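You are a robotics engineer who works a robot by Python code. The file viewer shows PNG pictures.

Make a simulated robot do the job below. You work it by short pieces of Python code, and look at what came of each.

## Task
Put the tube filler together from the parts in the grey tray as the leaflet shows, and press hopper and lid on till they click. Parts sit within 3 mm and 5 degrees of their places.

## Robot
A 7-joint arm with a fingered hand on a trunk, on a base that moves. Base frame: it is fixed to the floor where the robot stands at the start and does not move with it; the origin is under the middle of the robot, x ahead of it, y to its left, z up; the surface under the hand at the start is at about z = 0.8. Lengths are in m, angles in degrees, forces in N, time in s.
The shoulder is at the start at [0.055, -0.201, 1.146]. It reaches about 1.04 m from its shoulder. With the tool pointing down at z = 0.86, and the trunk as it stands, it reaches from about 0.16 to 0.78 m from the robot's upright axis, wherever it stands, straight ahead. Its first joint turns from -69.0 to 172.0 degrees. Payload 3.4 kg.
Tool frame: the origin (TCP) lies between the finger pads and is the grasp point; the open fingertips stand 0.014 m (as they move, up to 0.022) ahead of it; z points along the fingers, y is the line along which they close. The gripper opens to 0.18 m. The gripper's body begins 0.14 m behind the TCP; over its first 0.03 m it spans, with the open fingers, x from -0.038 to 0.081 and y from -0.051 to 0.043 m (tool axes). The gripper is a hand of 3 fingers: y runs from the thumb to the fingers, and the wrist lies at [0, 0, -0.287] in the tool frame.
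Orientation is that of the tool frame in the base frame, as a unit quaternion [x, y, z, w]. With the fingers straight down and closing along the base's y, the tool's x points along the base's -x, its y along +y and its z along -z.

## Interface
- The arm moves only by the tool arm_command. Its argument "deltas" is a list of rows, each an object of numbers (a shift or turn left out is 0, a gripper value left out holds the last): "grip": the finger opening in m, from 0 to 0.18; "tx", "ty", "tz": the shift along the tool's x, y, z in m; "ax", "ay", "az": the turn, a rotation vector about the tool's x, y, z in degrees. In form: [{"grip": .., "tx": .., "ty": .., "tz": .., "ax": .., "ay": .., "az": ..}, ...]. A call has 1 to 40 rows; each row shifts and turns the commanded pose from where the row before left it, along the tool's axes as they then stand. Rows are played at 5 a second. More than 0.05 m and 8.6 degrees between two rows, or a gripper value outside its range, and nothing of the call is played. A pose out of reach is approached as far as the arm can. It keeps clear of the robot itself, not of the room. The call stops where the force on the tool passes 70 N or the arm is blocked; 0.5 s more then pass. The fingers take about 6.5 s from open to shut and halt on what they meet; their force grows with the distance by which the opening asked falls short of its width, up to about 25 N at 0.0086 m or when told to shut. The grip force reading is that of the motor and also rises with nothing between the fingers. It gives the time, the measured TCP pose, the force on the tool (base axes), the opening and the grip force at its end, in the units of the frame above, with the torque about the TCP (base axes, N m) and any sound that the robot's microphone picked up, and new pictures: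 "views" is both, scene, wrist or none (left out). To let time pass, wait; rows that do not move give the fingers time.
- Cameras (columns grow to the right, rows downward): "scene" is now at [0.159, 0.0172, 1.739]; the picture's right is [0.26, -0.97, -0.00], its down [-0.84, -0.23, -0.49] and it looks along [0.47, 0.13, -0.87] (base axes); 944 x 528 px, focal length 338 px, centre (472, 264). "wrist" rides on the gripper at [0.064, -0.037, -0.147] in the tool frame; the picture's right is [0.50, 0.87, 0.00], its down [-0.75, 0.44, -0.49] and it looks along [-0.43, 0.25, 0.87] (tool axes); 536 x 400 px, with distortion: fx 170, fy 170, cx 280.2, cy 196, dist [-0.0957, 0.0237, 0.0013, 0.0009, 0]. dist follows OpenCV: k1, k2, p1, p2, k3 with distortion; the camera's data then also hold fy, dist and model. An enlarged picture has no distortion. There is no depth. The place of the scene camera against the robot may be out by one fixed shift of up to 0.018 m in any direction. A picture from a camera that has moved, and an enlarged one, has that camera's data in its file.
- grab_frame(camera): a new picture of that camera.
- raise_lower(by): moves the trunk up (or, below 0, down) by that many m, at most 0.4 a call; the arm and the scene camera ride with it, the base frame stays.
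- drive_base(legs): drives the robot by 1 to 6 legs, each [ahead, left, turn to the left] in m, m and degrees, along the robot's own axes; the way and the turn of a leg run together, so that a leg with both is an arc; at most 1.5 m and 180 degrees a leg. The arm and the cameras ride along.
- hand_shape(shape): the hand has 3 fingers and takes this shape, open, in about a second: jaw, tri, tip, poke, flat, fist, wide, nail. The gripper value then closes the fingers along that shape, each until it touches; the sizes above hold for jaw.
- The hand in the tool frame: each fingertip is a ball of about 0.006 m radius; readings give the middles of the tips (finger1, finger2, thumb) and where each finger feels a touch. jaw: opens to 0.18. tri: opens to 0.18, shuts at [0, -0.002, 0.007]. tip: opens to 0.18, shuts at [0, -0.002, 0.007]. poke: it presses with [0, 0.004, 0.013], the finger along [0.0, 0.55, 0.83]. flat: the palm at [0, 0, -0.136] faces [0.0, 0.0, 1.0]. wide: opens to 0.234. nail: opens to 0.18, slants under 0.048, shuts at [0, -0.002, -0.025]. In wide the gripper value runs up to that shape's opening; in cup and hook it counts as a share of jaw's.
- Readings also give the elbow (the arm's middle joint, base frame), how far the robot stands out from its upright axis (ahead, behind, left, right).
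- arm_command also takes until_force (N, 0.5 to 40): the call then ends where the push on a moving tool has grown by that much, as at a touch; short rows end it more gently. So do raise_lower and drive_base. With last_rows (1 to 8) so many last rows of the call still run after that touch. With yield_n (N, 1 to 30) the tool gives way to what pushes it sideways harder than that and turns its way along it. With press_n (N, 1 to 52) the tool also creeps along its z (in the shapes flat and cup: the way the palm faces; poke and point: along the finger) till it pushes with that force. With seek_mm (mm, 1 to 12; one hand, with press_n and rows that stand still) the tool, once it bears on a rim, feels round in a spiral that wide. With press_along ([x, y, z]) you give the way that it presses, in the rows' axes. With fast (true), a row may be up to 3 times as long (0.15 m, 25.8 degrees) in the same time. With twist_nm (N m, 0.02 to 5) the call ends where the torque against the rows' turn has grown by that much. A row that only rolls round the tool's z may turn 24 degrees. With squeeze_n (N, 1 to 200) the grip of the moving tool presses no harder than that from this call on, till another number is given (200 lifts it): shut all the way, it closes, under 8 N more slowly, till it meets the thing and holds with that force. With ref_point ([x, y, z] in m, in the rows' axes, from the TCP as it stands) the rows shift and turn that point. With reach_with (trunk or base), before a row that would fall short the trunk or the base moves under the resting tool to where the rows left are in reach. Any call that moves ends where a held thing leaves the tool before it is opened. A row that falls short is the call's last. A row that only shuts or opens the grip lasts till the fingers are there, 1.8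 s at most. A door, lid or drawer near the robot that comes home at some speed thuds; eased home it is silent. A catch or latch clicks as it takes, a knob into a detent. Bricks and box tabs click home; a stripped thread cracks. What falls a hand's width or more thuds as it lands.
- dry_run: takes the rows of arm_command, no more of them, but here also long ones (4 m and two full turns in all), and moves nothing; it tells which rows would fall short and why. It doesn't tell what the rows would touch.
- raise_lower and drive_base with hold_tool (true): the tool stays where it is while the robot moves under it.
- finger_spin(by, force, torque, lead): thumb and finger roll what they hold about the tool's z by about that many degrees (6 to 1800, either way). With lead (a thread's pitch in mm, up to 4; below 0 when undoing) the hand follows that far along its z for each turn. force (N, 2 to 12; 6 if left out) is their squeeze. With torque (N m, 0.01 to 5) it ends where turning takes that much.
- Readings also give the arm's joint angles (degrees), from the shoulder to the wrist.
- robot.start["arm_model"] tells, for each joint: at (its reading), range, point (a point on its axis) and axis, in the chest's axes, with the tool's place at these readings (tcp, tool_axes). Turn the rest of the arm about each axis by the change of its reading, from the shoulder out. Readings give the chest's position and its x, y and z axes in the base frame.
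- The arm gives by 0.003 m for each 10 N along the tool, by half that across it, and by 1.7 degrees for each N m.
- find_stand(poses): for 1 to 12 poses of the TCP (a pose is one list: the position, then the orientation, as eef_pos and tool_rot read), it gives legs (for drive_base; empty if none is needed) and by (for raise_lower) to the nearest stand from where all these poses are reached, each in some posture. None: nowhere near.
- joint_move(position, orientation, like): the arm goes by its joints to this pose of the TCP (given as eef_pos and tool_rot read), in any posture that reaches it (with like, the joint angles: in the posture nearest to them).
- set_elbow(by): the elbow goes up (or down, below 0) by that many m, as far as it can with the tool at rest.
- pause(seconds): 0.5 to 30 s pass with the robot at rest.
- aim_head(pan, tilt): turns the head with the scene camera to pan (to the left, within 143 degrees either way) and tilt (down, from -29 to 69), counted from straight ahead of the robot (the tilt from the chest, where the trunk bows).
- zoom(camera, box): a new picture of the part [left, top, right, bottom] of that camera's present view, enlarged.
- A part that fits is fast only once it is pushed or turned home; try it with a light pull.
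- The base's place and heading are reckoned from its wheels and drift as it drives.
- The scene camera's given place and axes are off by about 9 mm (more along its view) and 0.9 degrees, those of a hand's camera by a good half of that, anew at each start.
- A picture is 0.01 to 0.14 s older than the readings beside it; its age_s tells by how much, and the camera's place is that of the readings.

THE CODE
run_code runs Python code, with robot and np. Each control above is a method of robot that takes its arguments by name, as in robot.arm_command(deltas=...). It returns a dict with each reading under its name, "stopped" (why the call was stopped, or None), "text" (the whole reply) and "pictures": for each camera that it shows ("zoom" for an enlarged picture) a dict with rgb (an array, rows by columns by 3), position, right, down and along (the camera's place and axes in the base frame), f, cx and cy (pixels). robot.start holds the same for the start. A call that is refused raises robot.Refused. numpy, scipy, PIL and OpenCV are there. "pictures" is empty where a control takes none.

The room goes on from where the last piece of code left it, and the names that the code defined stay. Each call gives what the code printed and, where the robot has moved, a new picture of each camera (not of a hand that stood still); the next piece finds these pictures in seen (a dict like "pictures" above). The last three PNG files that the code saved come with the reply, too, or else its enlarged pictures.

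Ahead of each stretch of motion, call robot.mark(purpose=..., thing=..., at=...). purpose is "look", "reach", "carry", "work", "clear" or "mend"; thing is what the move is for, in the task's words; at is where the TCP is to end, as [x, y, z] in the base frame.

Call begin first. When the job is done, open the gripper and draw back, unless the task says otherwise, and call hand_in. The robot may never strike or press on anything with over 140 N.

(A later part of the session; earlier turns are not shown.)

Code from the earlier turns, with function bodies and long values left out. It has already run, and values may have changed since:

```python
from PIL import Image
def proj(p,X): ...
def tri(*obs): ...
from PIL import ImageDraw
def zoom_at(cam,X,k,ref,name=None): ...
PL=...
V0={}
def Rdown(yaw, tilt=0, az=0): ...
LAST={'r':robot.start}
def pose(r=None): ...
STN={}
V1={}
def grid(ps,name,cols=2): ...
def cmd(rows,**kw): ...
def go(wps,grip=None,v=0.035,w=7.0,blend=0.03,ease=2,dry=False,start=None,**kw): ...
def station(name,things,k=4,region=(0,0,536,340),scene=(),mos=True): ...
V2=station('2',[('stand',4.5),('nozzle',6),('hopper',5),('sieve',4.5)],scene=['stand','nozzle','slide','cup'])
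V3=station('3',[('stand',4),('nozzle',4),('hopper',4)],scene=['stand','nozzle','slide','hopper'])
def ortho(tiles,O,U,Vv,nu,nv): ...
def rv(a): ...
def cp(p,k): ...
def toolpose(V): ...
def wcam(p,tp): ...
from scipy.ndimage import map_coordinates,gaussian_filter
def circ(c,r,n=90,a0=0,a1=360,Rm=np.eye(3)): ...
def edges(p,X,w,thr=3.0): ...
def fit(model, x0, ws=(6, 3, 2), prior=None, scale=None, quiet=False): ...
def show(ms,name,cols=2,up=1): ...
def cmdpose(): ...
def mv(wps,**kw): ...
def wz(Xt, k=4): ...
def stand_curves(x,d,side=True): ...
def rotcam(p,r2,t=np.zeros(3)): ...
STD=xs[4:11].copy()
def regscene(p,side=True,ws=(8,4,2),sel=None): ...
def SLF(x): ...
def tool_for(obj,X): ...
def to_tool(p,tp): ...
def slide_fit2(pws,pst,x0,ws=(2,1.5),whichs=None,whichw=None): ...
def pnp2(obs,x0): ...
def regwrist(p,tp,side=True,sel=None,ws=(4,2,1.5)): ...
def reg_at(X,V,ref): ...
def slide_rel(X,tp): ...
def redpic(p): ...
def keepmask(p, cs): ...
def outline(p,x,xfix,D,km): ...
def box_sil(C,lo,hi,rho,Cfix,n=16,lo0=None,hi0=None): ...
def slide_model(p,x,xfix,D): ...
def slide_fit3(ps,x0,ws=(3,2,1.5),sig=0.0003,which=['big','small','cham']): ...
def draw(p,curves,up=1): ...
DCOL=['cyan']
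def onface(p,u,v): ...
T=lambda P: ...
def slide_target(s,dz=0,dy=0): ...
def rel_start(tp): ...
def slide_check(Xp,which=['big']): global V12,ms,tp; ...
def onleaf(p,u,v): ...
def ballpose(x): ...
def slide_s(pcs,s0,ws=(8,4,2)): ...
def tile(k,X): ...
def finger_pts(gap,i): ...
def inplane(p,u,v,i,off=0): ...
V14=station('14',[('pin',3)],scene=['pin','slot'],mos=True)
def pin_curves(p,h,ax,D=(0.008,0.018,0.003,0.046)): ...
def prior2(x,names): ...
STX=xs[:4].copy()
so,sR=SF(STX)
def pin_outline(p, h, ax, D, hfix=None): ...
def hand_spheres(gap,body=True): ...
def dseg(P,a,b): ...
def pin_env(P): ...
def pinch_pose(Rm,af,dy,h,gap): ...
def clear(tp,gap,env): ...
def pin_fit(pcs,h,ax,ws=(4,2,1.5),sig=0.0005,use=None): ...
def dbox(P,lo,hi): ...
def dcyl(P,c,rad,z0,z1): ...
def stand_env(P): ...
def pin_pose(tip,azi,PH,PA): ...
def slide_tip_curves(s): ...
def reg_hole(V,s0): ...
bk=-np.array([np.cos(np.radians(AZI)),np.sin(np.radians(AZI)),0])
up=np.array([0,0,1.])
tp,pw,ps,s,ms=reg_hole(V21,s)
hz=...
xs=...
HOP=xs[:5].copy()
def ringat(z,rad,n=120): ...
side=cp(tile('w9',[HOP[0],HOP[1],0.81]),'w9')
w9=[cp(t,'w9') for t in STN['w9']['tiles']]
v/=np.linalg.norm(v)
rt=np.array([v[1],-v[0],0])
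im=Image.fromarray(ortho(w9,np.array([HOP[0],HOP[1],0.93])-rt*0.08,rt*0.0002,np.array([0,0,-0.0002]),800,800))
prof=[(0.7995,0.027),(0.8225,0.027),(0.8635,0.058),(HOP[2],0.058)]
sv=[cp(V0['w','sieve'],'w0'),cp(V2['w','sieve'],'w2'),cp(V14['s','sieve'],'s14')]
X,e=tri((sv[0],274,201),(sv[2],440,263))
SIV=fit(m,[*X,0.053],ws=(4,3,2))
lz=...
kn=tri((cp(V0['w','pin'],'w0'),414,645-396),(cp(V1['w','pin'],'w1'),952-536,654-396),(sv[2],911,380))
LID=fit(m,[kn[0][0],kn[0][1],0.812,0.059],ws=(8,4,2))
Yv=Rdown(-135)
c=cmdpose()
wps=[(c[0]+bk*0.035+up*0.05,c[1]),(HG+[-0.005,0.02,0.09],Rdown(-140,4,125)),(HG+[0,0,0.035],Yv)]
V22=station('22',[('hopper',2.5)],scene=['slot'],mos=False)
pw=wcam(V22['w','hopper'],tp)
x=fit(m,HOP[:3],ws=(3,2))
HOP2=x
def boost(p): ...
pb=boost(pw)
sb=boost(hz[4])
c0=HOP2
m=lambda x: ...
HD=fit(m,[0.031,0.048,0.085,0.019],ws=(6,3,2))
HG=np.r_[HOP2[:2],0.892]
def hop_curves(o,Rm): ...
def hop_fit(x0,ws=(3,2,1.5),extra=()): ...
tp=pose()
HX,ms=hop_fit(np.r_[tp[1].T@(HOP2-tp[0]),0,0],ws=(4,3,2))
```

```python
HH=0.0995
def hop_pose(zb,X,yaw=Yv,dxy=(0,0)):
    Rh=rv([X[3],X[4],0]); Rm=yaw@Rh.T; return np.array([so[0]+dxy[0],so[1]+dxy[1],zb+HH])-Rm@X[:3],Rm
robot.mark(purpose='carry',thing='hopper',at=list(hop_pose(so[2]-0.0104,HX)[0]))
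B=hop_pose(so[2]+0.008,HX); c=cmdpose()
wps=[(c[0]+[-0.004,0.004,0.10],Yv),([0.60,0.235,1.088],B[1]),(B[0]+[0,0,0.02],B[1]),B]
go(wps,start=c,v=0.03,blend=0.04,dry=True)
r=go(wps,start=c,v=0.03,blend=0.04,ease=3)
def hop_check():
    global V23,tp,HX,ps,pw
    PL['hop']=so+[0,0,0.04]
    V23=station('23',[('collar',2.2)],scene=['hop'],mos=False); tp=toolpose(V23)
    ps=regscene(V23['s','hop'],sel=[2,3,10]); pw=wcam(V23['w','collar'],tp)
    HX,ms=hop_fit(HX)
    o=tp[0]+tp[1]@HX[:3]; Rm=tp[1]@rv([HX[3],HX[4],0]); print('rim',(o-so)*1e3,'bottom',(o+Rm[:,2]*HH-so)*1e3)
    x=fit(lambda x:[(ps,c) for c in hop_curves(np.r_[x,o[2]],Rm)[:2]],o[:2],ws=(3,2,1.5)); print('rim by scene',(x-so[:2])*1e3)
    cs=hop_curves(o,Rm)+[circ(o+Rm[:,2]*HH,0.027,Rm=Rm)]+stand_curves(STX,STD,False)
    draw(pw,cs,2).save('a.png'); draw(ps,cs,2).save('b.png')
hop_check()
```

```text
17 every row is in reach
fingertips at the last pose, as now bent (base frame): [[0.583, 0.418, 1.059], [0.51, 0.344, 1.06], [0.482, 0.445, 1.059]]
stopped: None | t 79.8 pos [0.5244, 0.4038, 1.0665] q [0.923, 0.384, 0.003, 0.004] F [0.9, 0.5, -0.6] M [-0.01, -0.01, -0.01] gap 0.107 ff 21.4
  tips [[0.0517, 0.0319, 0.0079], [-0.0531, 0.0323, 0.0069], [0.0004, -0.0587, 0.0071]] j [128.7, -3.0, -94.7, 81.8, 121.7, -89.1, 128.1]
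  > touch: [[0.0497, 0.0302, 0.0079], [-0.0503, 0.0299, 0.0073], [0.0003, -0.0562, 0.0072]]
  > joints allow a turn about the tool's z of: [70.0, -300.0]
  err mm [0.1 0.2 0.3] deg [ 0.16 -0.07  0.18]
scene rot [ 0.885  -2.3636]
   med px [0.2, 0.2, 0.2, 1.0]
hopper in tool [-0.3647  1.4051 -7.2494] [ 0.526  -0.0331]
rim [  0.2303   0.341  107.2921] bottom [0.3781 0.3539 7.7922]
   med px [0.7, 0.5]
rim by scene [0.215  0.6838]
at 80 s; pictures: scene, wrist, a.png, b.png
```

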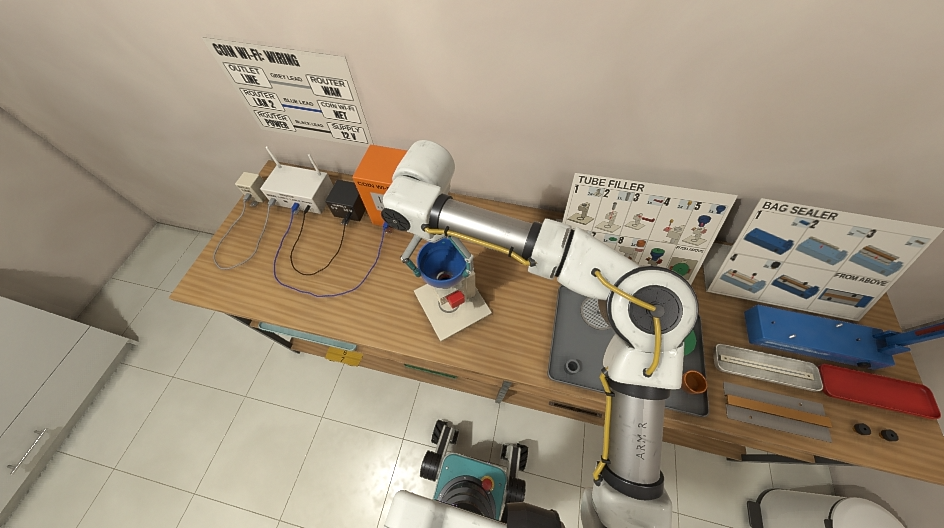

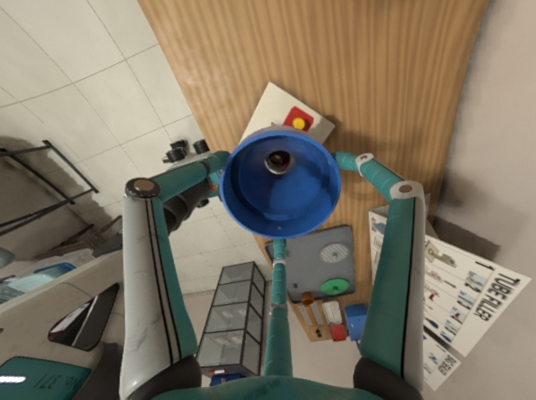

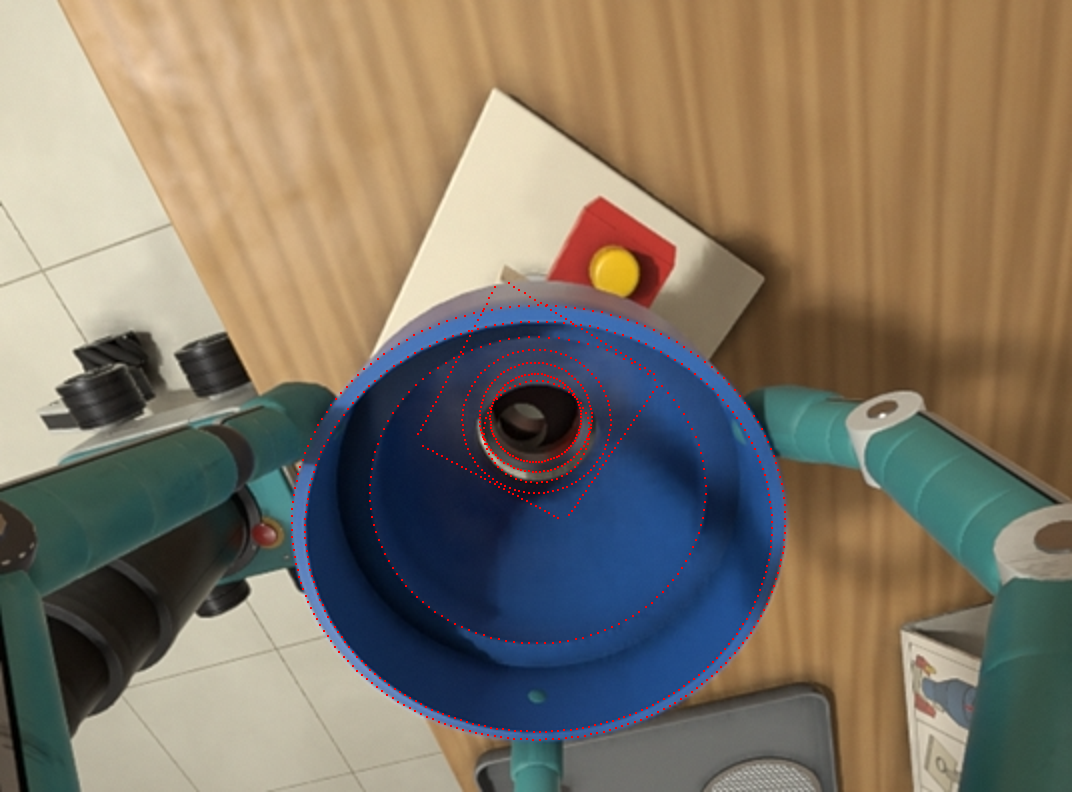

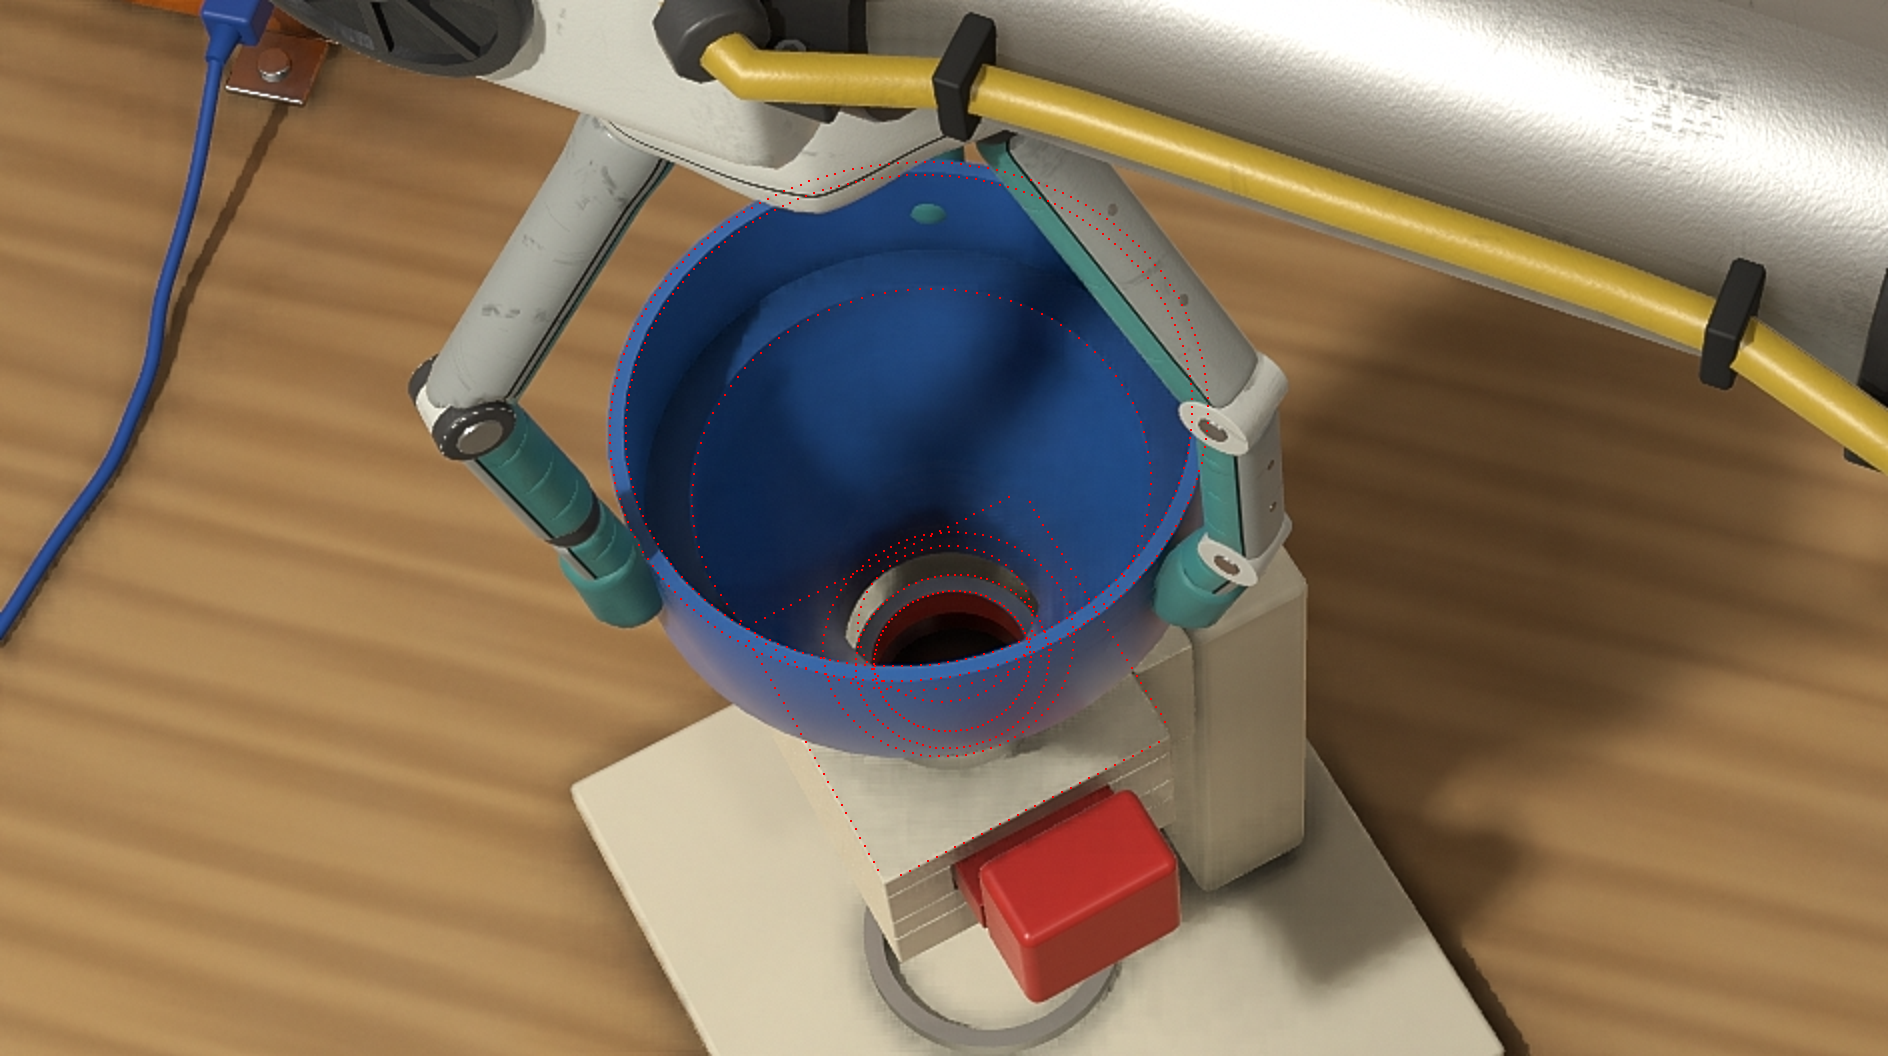

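```python
old=LAST['cmd']
r=mv([(old[0]+[-0.0003,-0.0004,-0.005],old[1]),(old[0]+[-0.0003,-0.0004,-0.0195],old[1])],v=0.0025,ease=0,blend=0.001,until_force=5)
hop_check()
```

```text
stopped: stopped in row 7: the force on the tool changed by as much as was asked; the commanded pose now lies on the row's line, as far along as the tool got | t 81.6 pos [0.526, 0.4025, 1.0585] q [0.924, 0.383, 0.003, 0.003] F [0.2, 0.1, 0.2] M [0.01, -0.06, 0.0] gap 0.1068 ff 21.6
  tips [[0.0522, 0.0312, 0.0069], [-0.0519, 0.0325, 0.0065], [0.0004, -0.0587, 0.0071]] j [128.1, -2.7, -95.0, 82.6, 121.1, -88.5, 128.5]
  > touch: [[0.0492, 0.0299, 0.0074], [-0.0497, 0.03, 0.0066], [0.0001, -0.0569, 0.0072]]
  > joints allow a turn about the tool's z of: [70.0, -300.0]
  > stopped in row 7: the force on the tool changed by as much as was asked; the commanded pose now lies on the row's line, as far along as the tool got
  err mm [ 2.  -0.7 11.8] deg [ 0.27 -0.02  0.03]
scene rot [ 0.7153 -2.2163]
   med px [0.3, 0.2, 0.2, 1.2]
hopper in tool [-0.1012  1.4166 -7.4307] [0.5565 0.0645]
rim [ 1.1647 -1.7994 99.9836] bottom [ 1.2834 -1.4667  0.4842]
   med px [0.6, 0.5]
rim by scene [ 0.3993 -0.1473]
at 82 s; pictures: scene, wrist, a.png, b.png
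```

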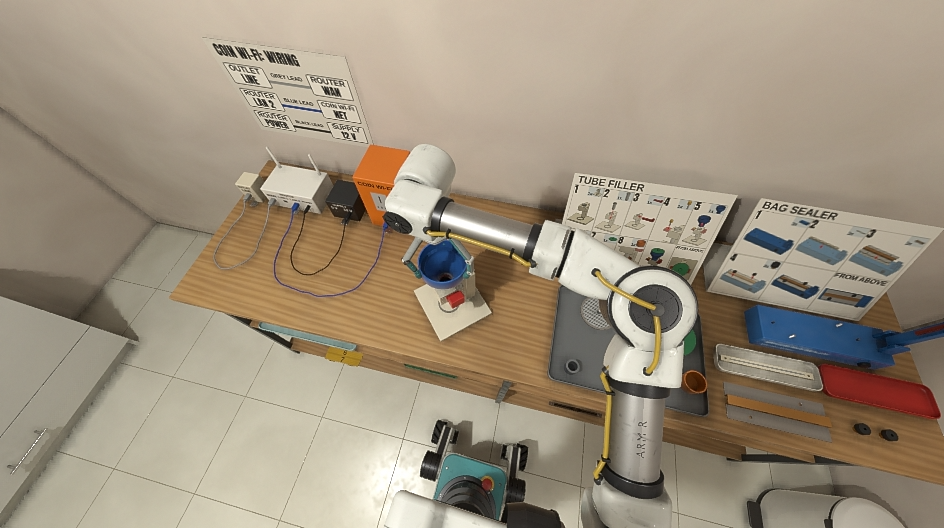

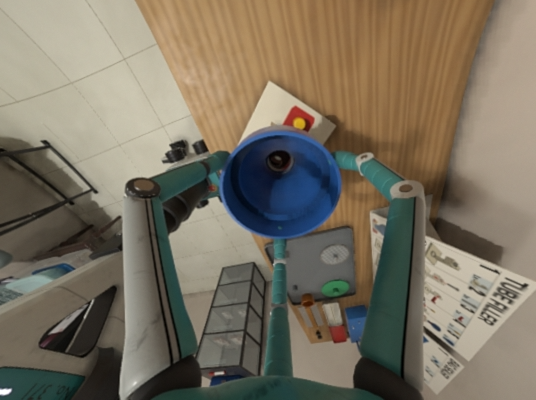

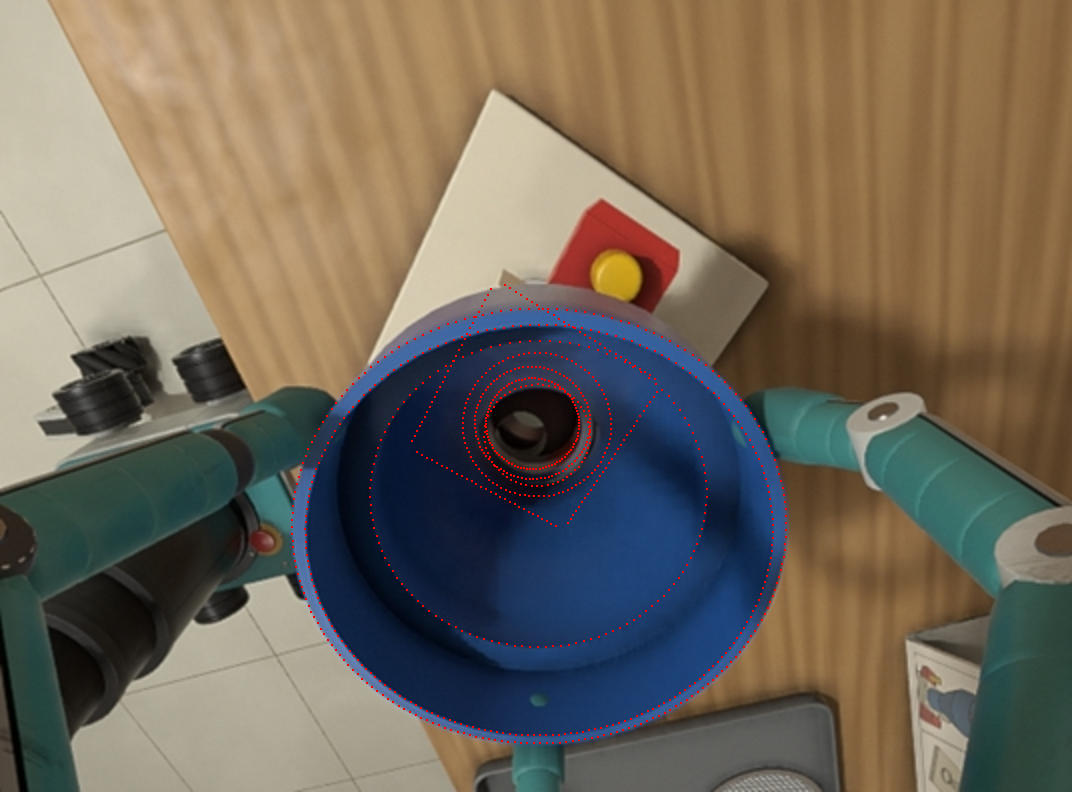

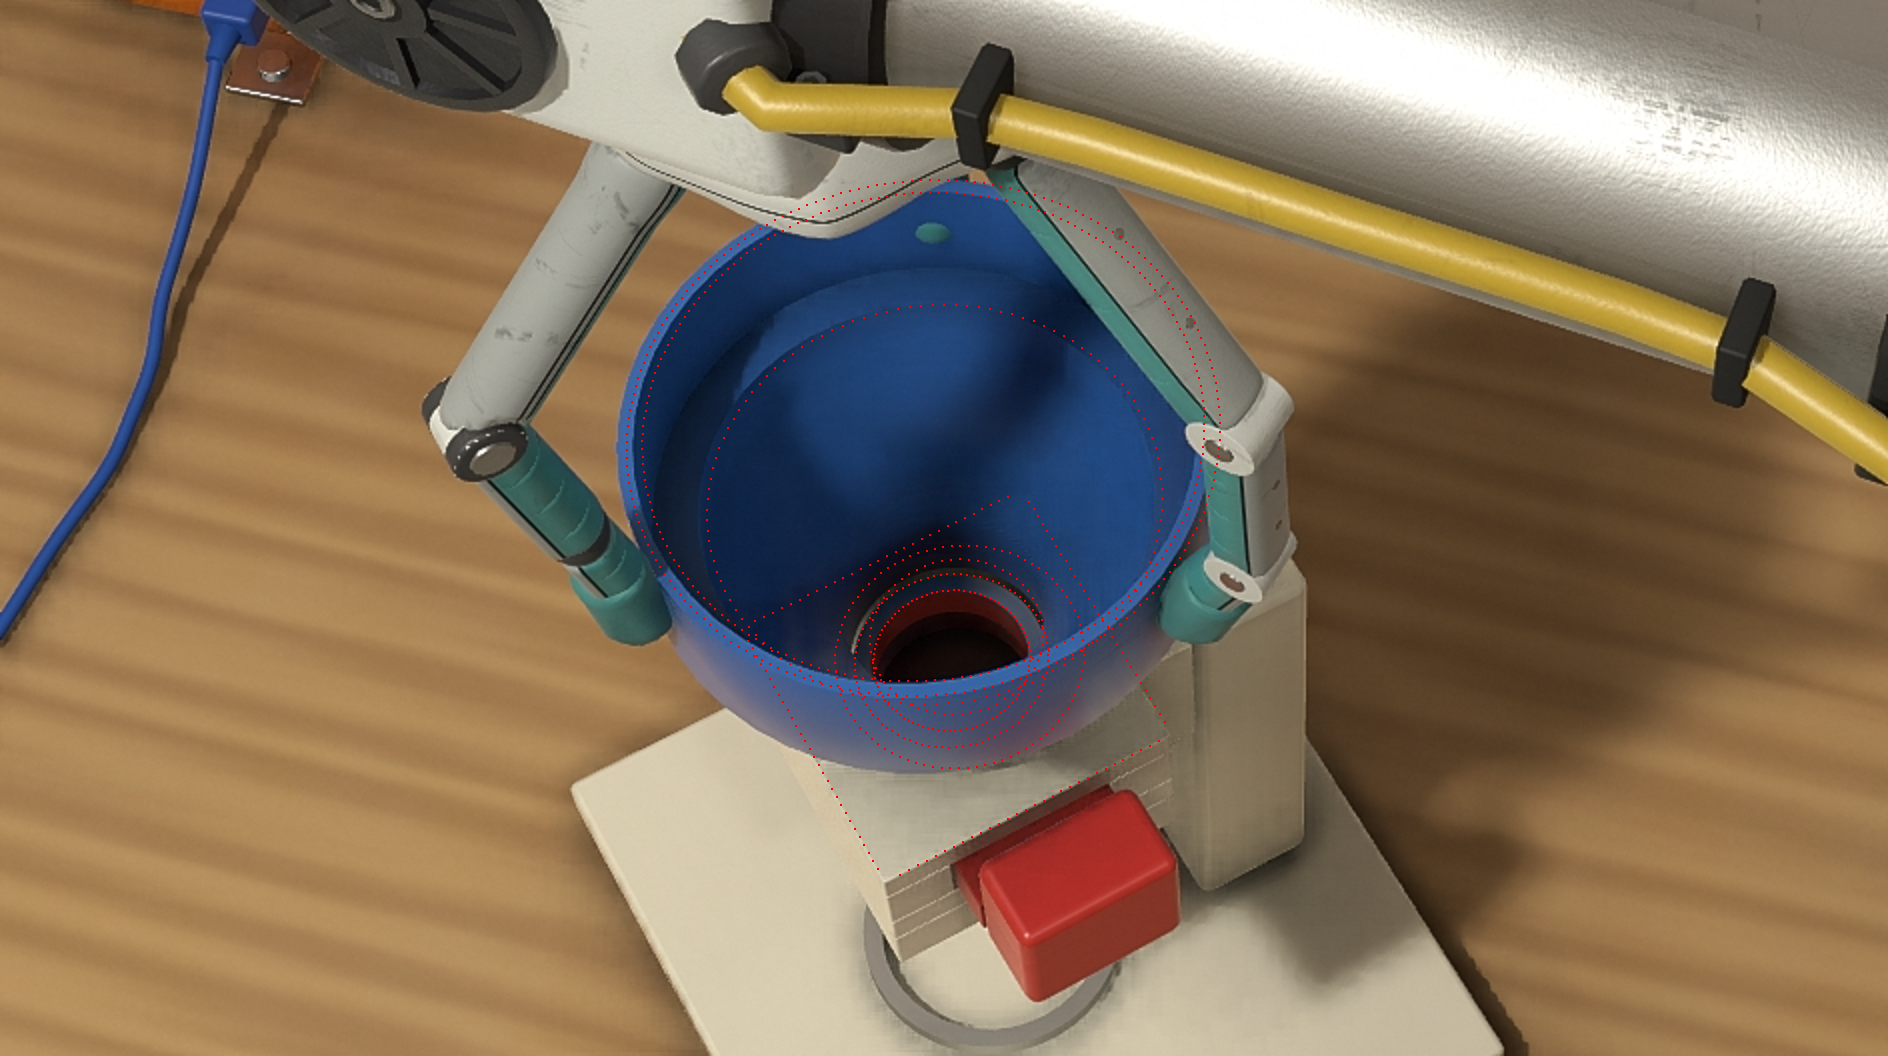

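```python
pz=wcam(zoom_at('wrist',so,6,V23['w']),tp)
def enh(a,g=0.55): return (255*(a/255.)**g).astype(np.uint8)
A_=ortho([pz],so+[0.035,0.035,0],np.array([0,-0.0001,0]),np.array([-0.0001,0,0]),700,700)
B_=ortho([ps],so+[0.035,0.035,0],np.array([0,-0.0001,0]),np.array([-0.0001,0,0]),700,700)
ims=[]
for a in (A_,B_):
    im=Image.fromarray(enh(a)); d=ImageDraw.Draw(im)
    for rad in (170,210):
        for an in range(0,360,6): d.point([(350+rad*np.cos(np.radians(an)),350+rad*np.sin(np.radians(an)))],fill='yellow')
    ims.append(im)
grid(ims,'a.png')
```

```text
a.png cell 700 700
at 82 s; pictures: a.png
```

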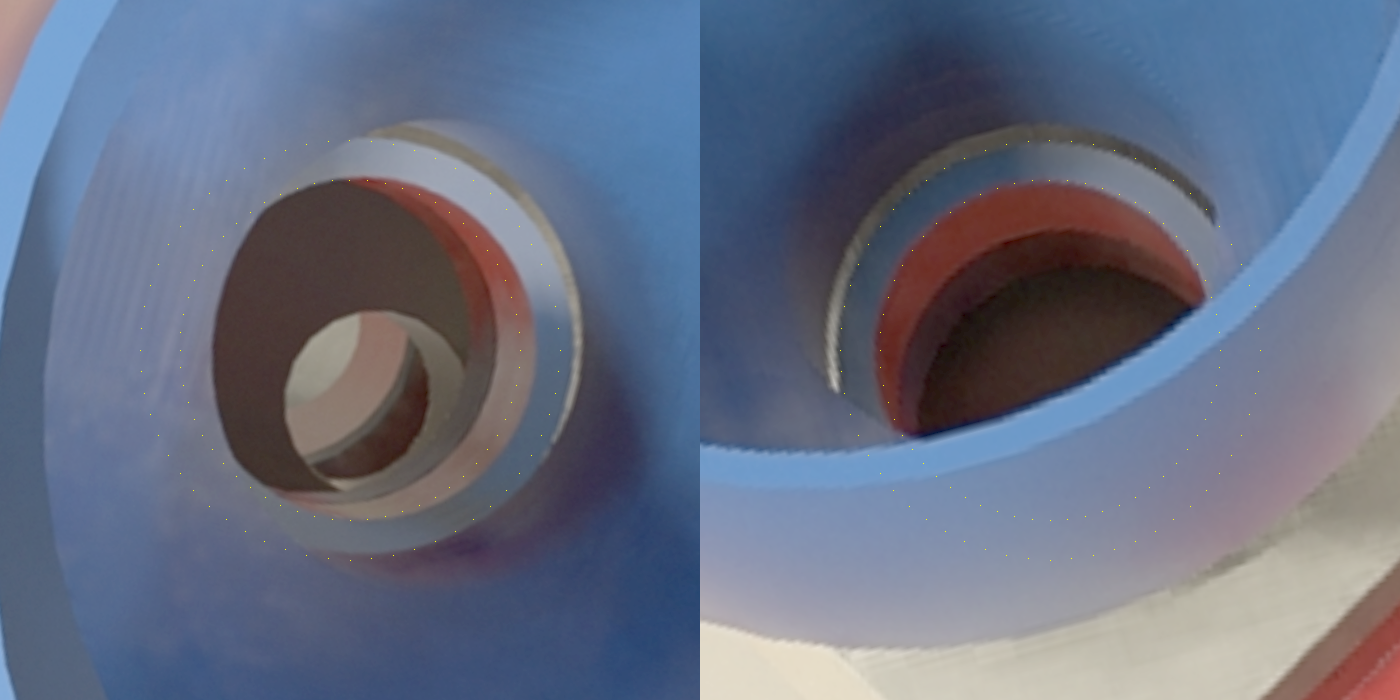

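```python
c=cmdpose(); print((c[0]-tp[0])*1e3,(c[0]-LAST['cmd'][0])*1e3)
p1=c[0]+[-0.0015,0,0.0005]
r=go([(p1,c[1]),(p1+[0,0,-0.012],c[1])],start=c,v=0.0015,ease=0,blend=0.0002,until_force=6)
def neck_pics():
    pz=wcam(zoom_at('wrist',so,6,V23['w']),tp)
    grid([enh(ortho([z],so+[0.035,0.035,0],np.array([0,-0.0001,0]),np.array([-0.0001,0,0]),700,700)) for z in (pz,ps)],'a.png')
hop_check(); neck_pics()
```

```text
[-1.7708  1.1303 -1.3329] [-0.3377 -0.2677 10.6802]
stopped: stopped in row 10: the force on the tool changed by as much as was asked; the commanded pose now lies on the row's line, as far along as the tool got | t 84.5 pos [0.5242, 0.4043, 1.0498] q [0.924, 0.383, 0.002, 0.004] F [1.8, 0.6, 0.0] M [-0.02, 0.01, -0.01] gap 0.1066 ff 21.5
  tips [[0.0521, 0.0322, 0.0075], [-0.0519, 0.0325, 0.0065], [0.0004, -0.0587, 0.0071]] j [127.4, -2.6, -95.3, 83.7, 120.4, -87.7, 129.2]
  > touch: [[0.0489, 0.0299, 0.0067], [-0.0503, 0.03, 0.0072], [-0.0012, -0.057, 0.0061]]
  > joints allow a turn about the tool's z of: [70.0, -300.0]
  > heard: snap
  > stopped in row 10: the force on the tool changed by as much as was asked; the commanded pose now lies on the row's line, as far along as the tool got
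  err mm [2.1 1.4 3.9] deg [0.13 0.09 0.02]
scene rot [ 1.0112 -2.2535]
   med px [0.2, 0.2, 0.2, 1.9]
hopper in tool [-0.0697  1.6691 -7.4034] [ 0.5911 -0.1222]
rim [ 0.1868 -0.3806 89.8203] bottom [-0.0737 -0.4347 -9.6793]
   med px [0.5, 0.5]
rim by scene [-0.289   0.1036]
a.png cell 700 700
at 84 s; pictures: scene, wrist, b.png, a.png
```

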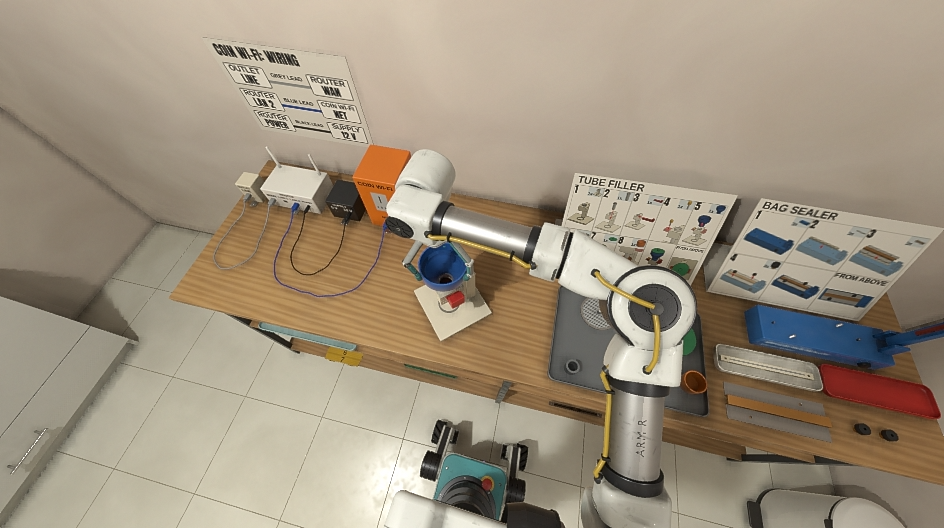

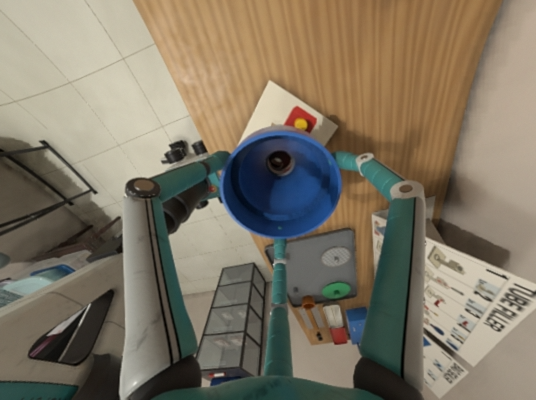

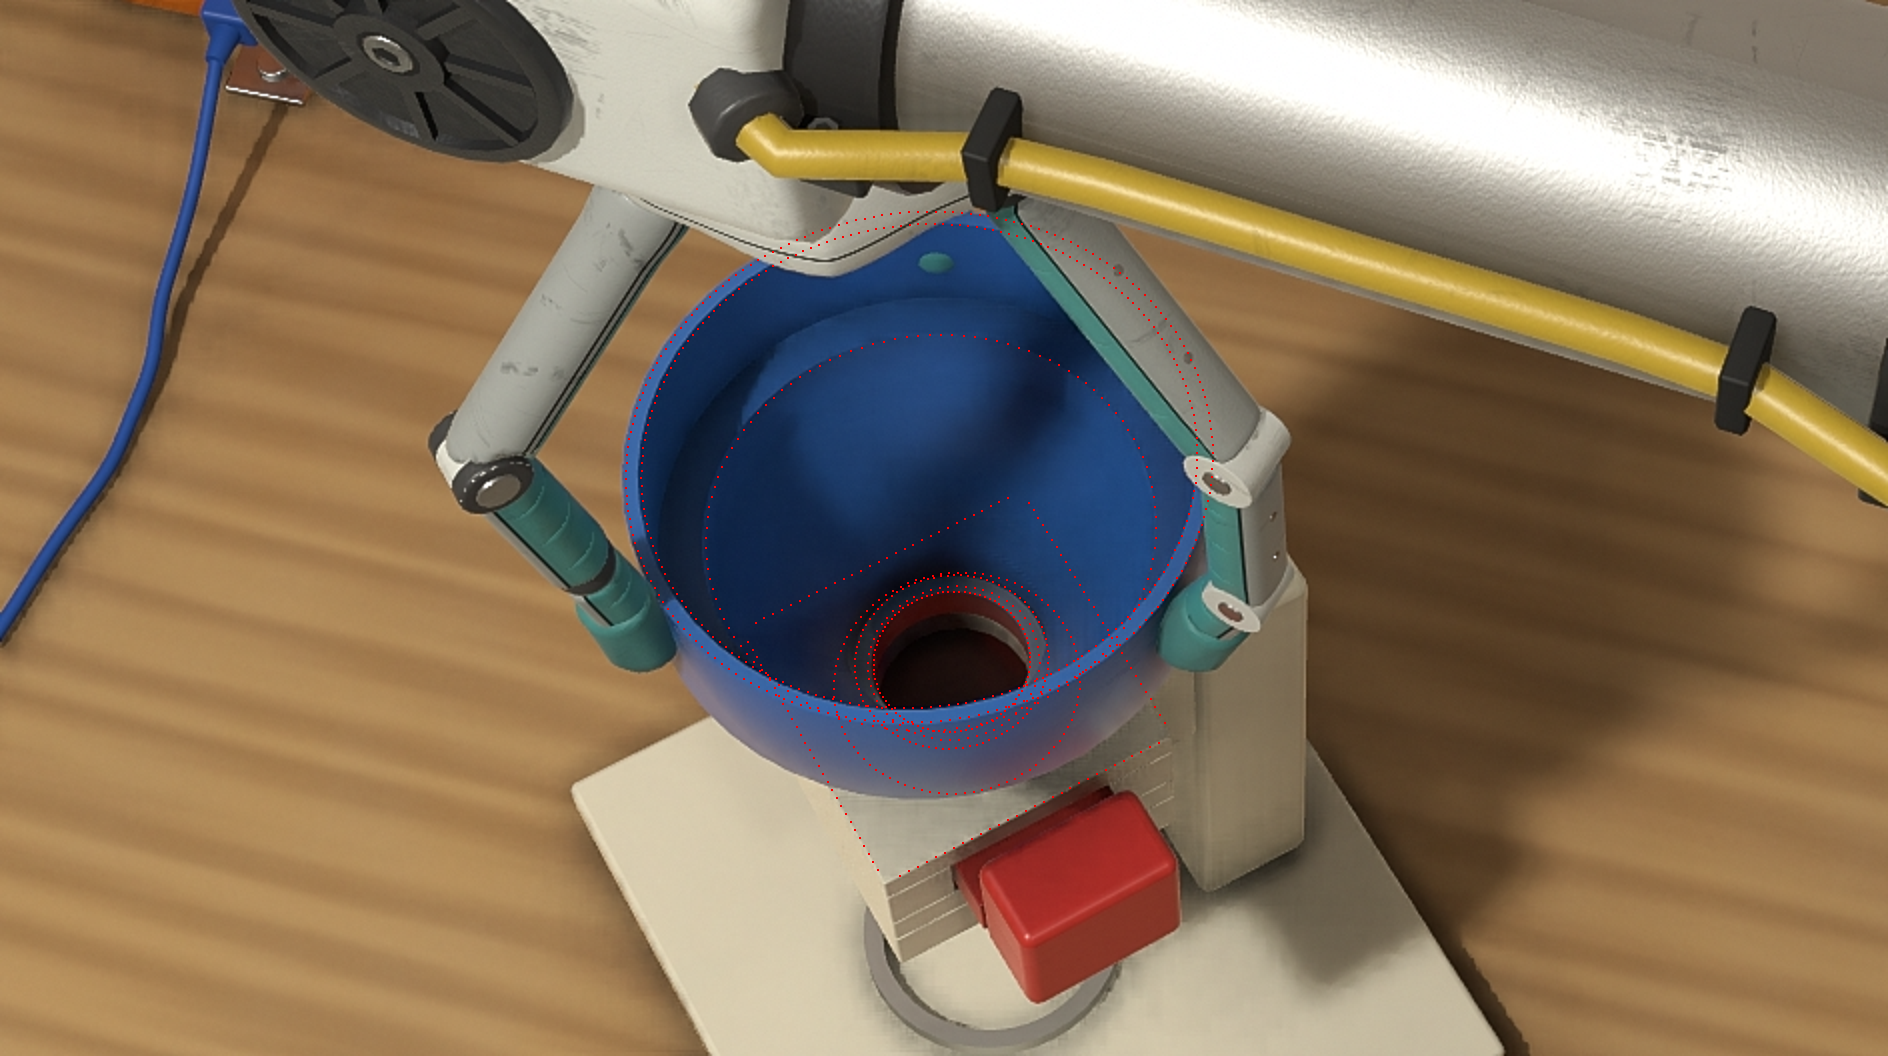

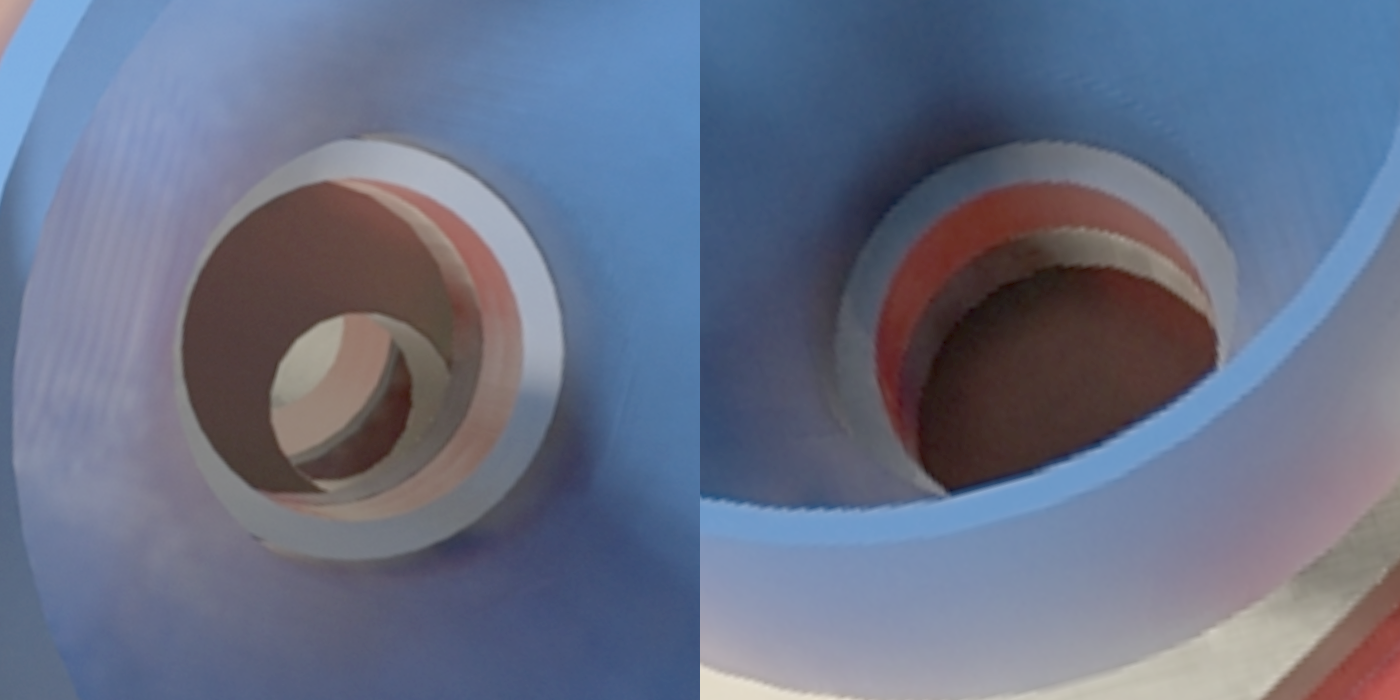

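```python
robot.mark(purpose='work',thing='hopper',at=list(pose()[0]))
r=cmd([dict(tz=-0.0006)]*5,until_force=3)
hop_check()
```

```text
stopped: stopped in row 4: the force on the tool changed by as much as was asked; the commanded pose now lies on the row's line, as far along as the tool got | t 85.8 pos [0.5241, 0.4043, 1.0498] q [0.924, 0.383, 0.002, 0.004] F [3.4, 1.3, -0.1] M [-0.02, 0.02, -0.08] gap 0.1066 ff 21.8
  tips [[0.0521, 0.0322, 0.0075], [-0.0519, 0.0325, 0.0065], [0.0004, -0.0587, 0.0071]] j [127.3, -2.5, -95.2, 83.8, 120.4, -87.8, 129.3]
  > touch: [[0.0493, 0.0306, 0.0068], [-0.0504, 0.0295, 0.0066], [-0.0002, -0.0554, 0.0065]]
  > joints allow a turn about the tool's z of: [70.0, -300.0]
  > stopped in row 4: the force on the tool changed by as much as was asked; the commanded pose now lies on the row's line, as far along as the tool got
scene rot [ 1.3138 -2.2015]
   med px [0.2, 0.2, 0.2, 2.0]
hopper in tool [-0.0007  1.7529 -7.3138] [ 0.572 -0.07 ]
rim [ 0.1882 -0.3954 89.7968] bottom [-0.0371 -0.4173 -9.7029]
   med px [0.5, 0.5]
rim by scene [-0.3654  0.0668]
at 86 s; pictures: scene, wrist, a.png, b.png
```

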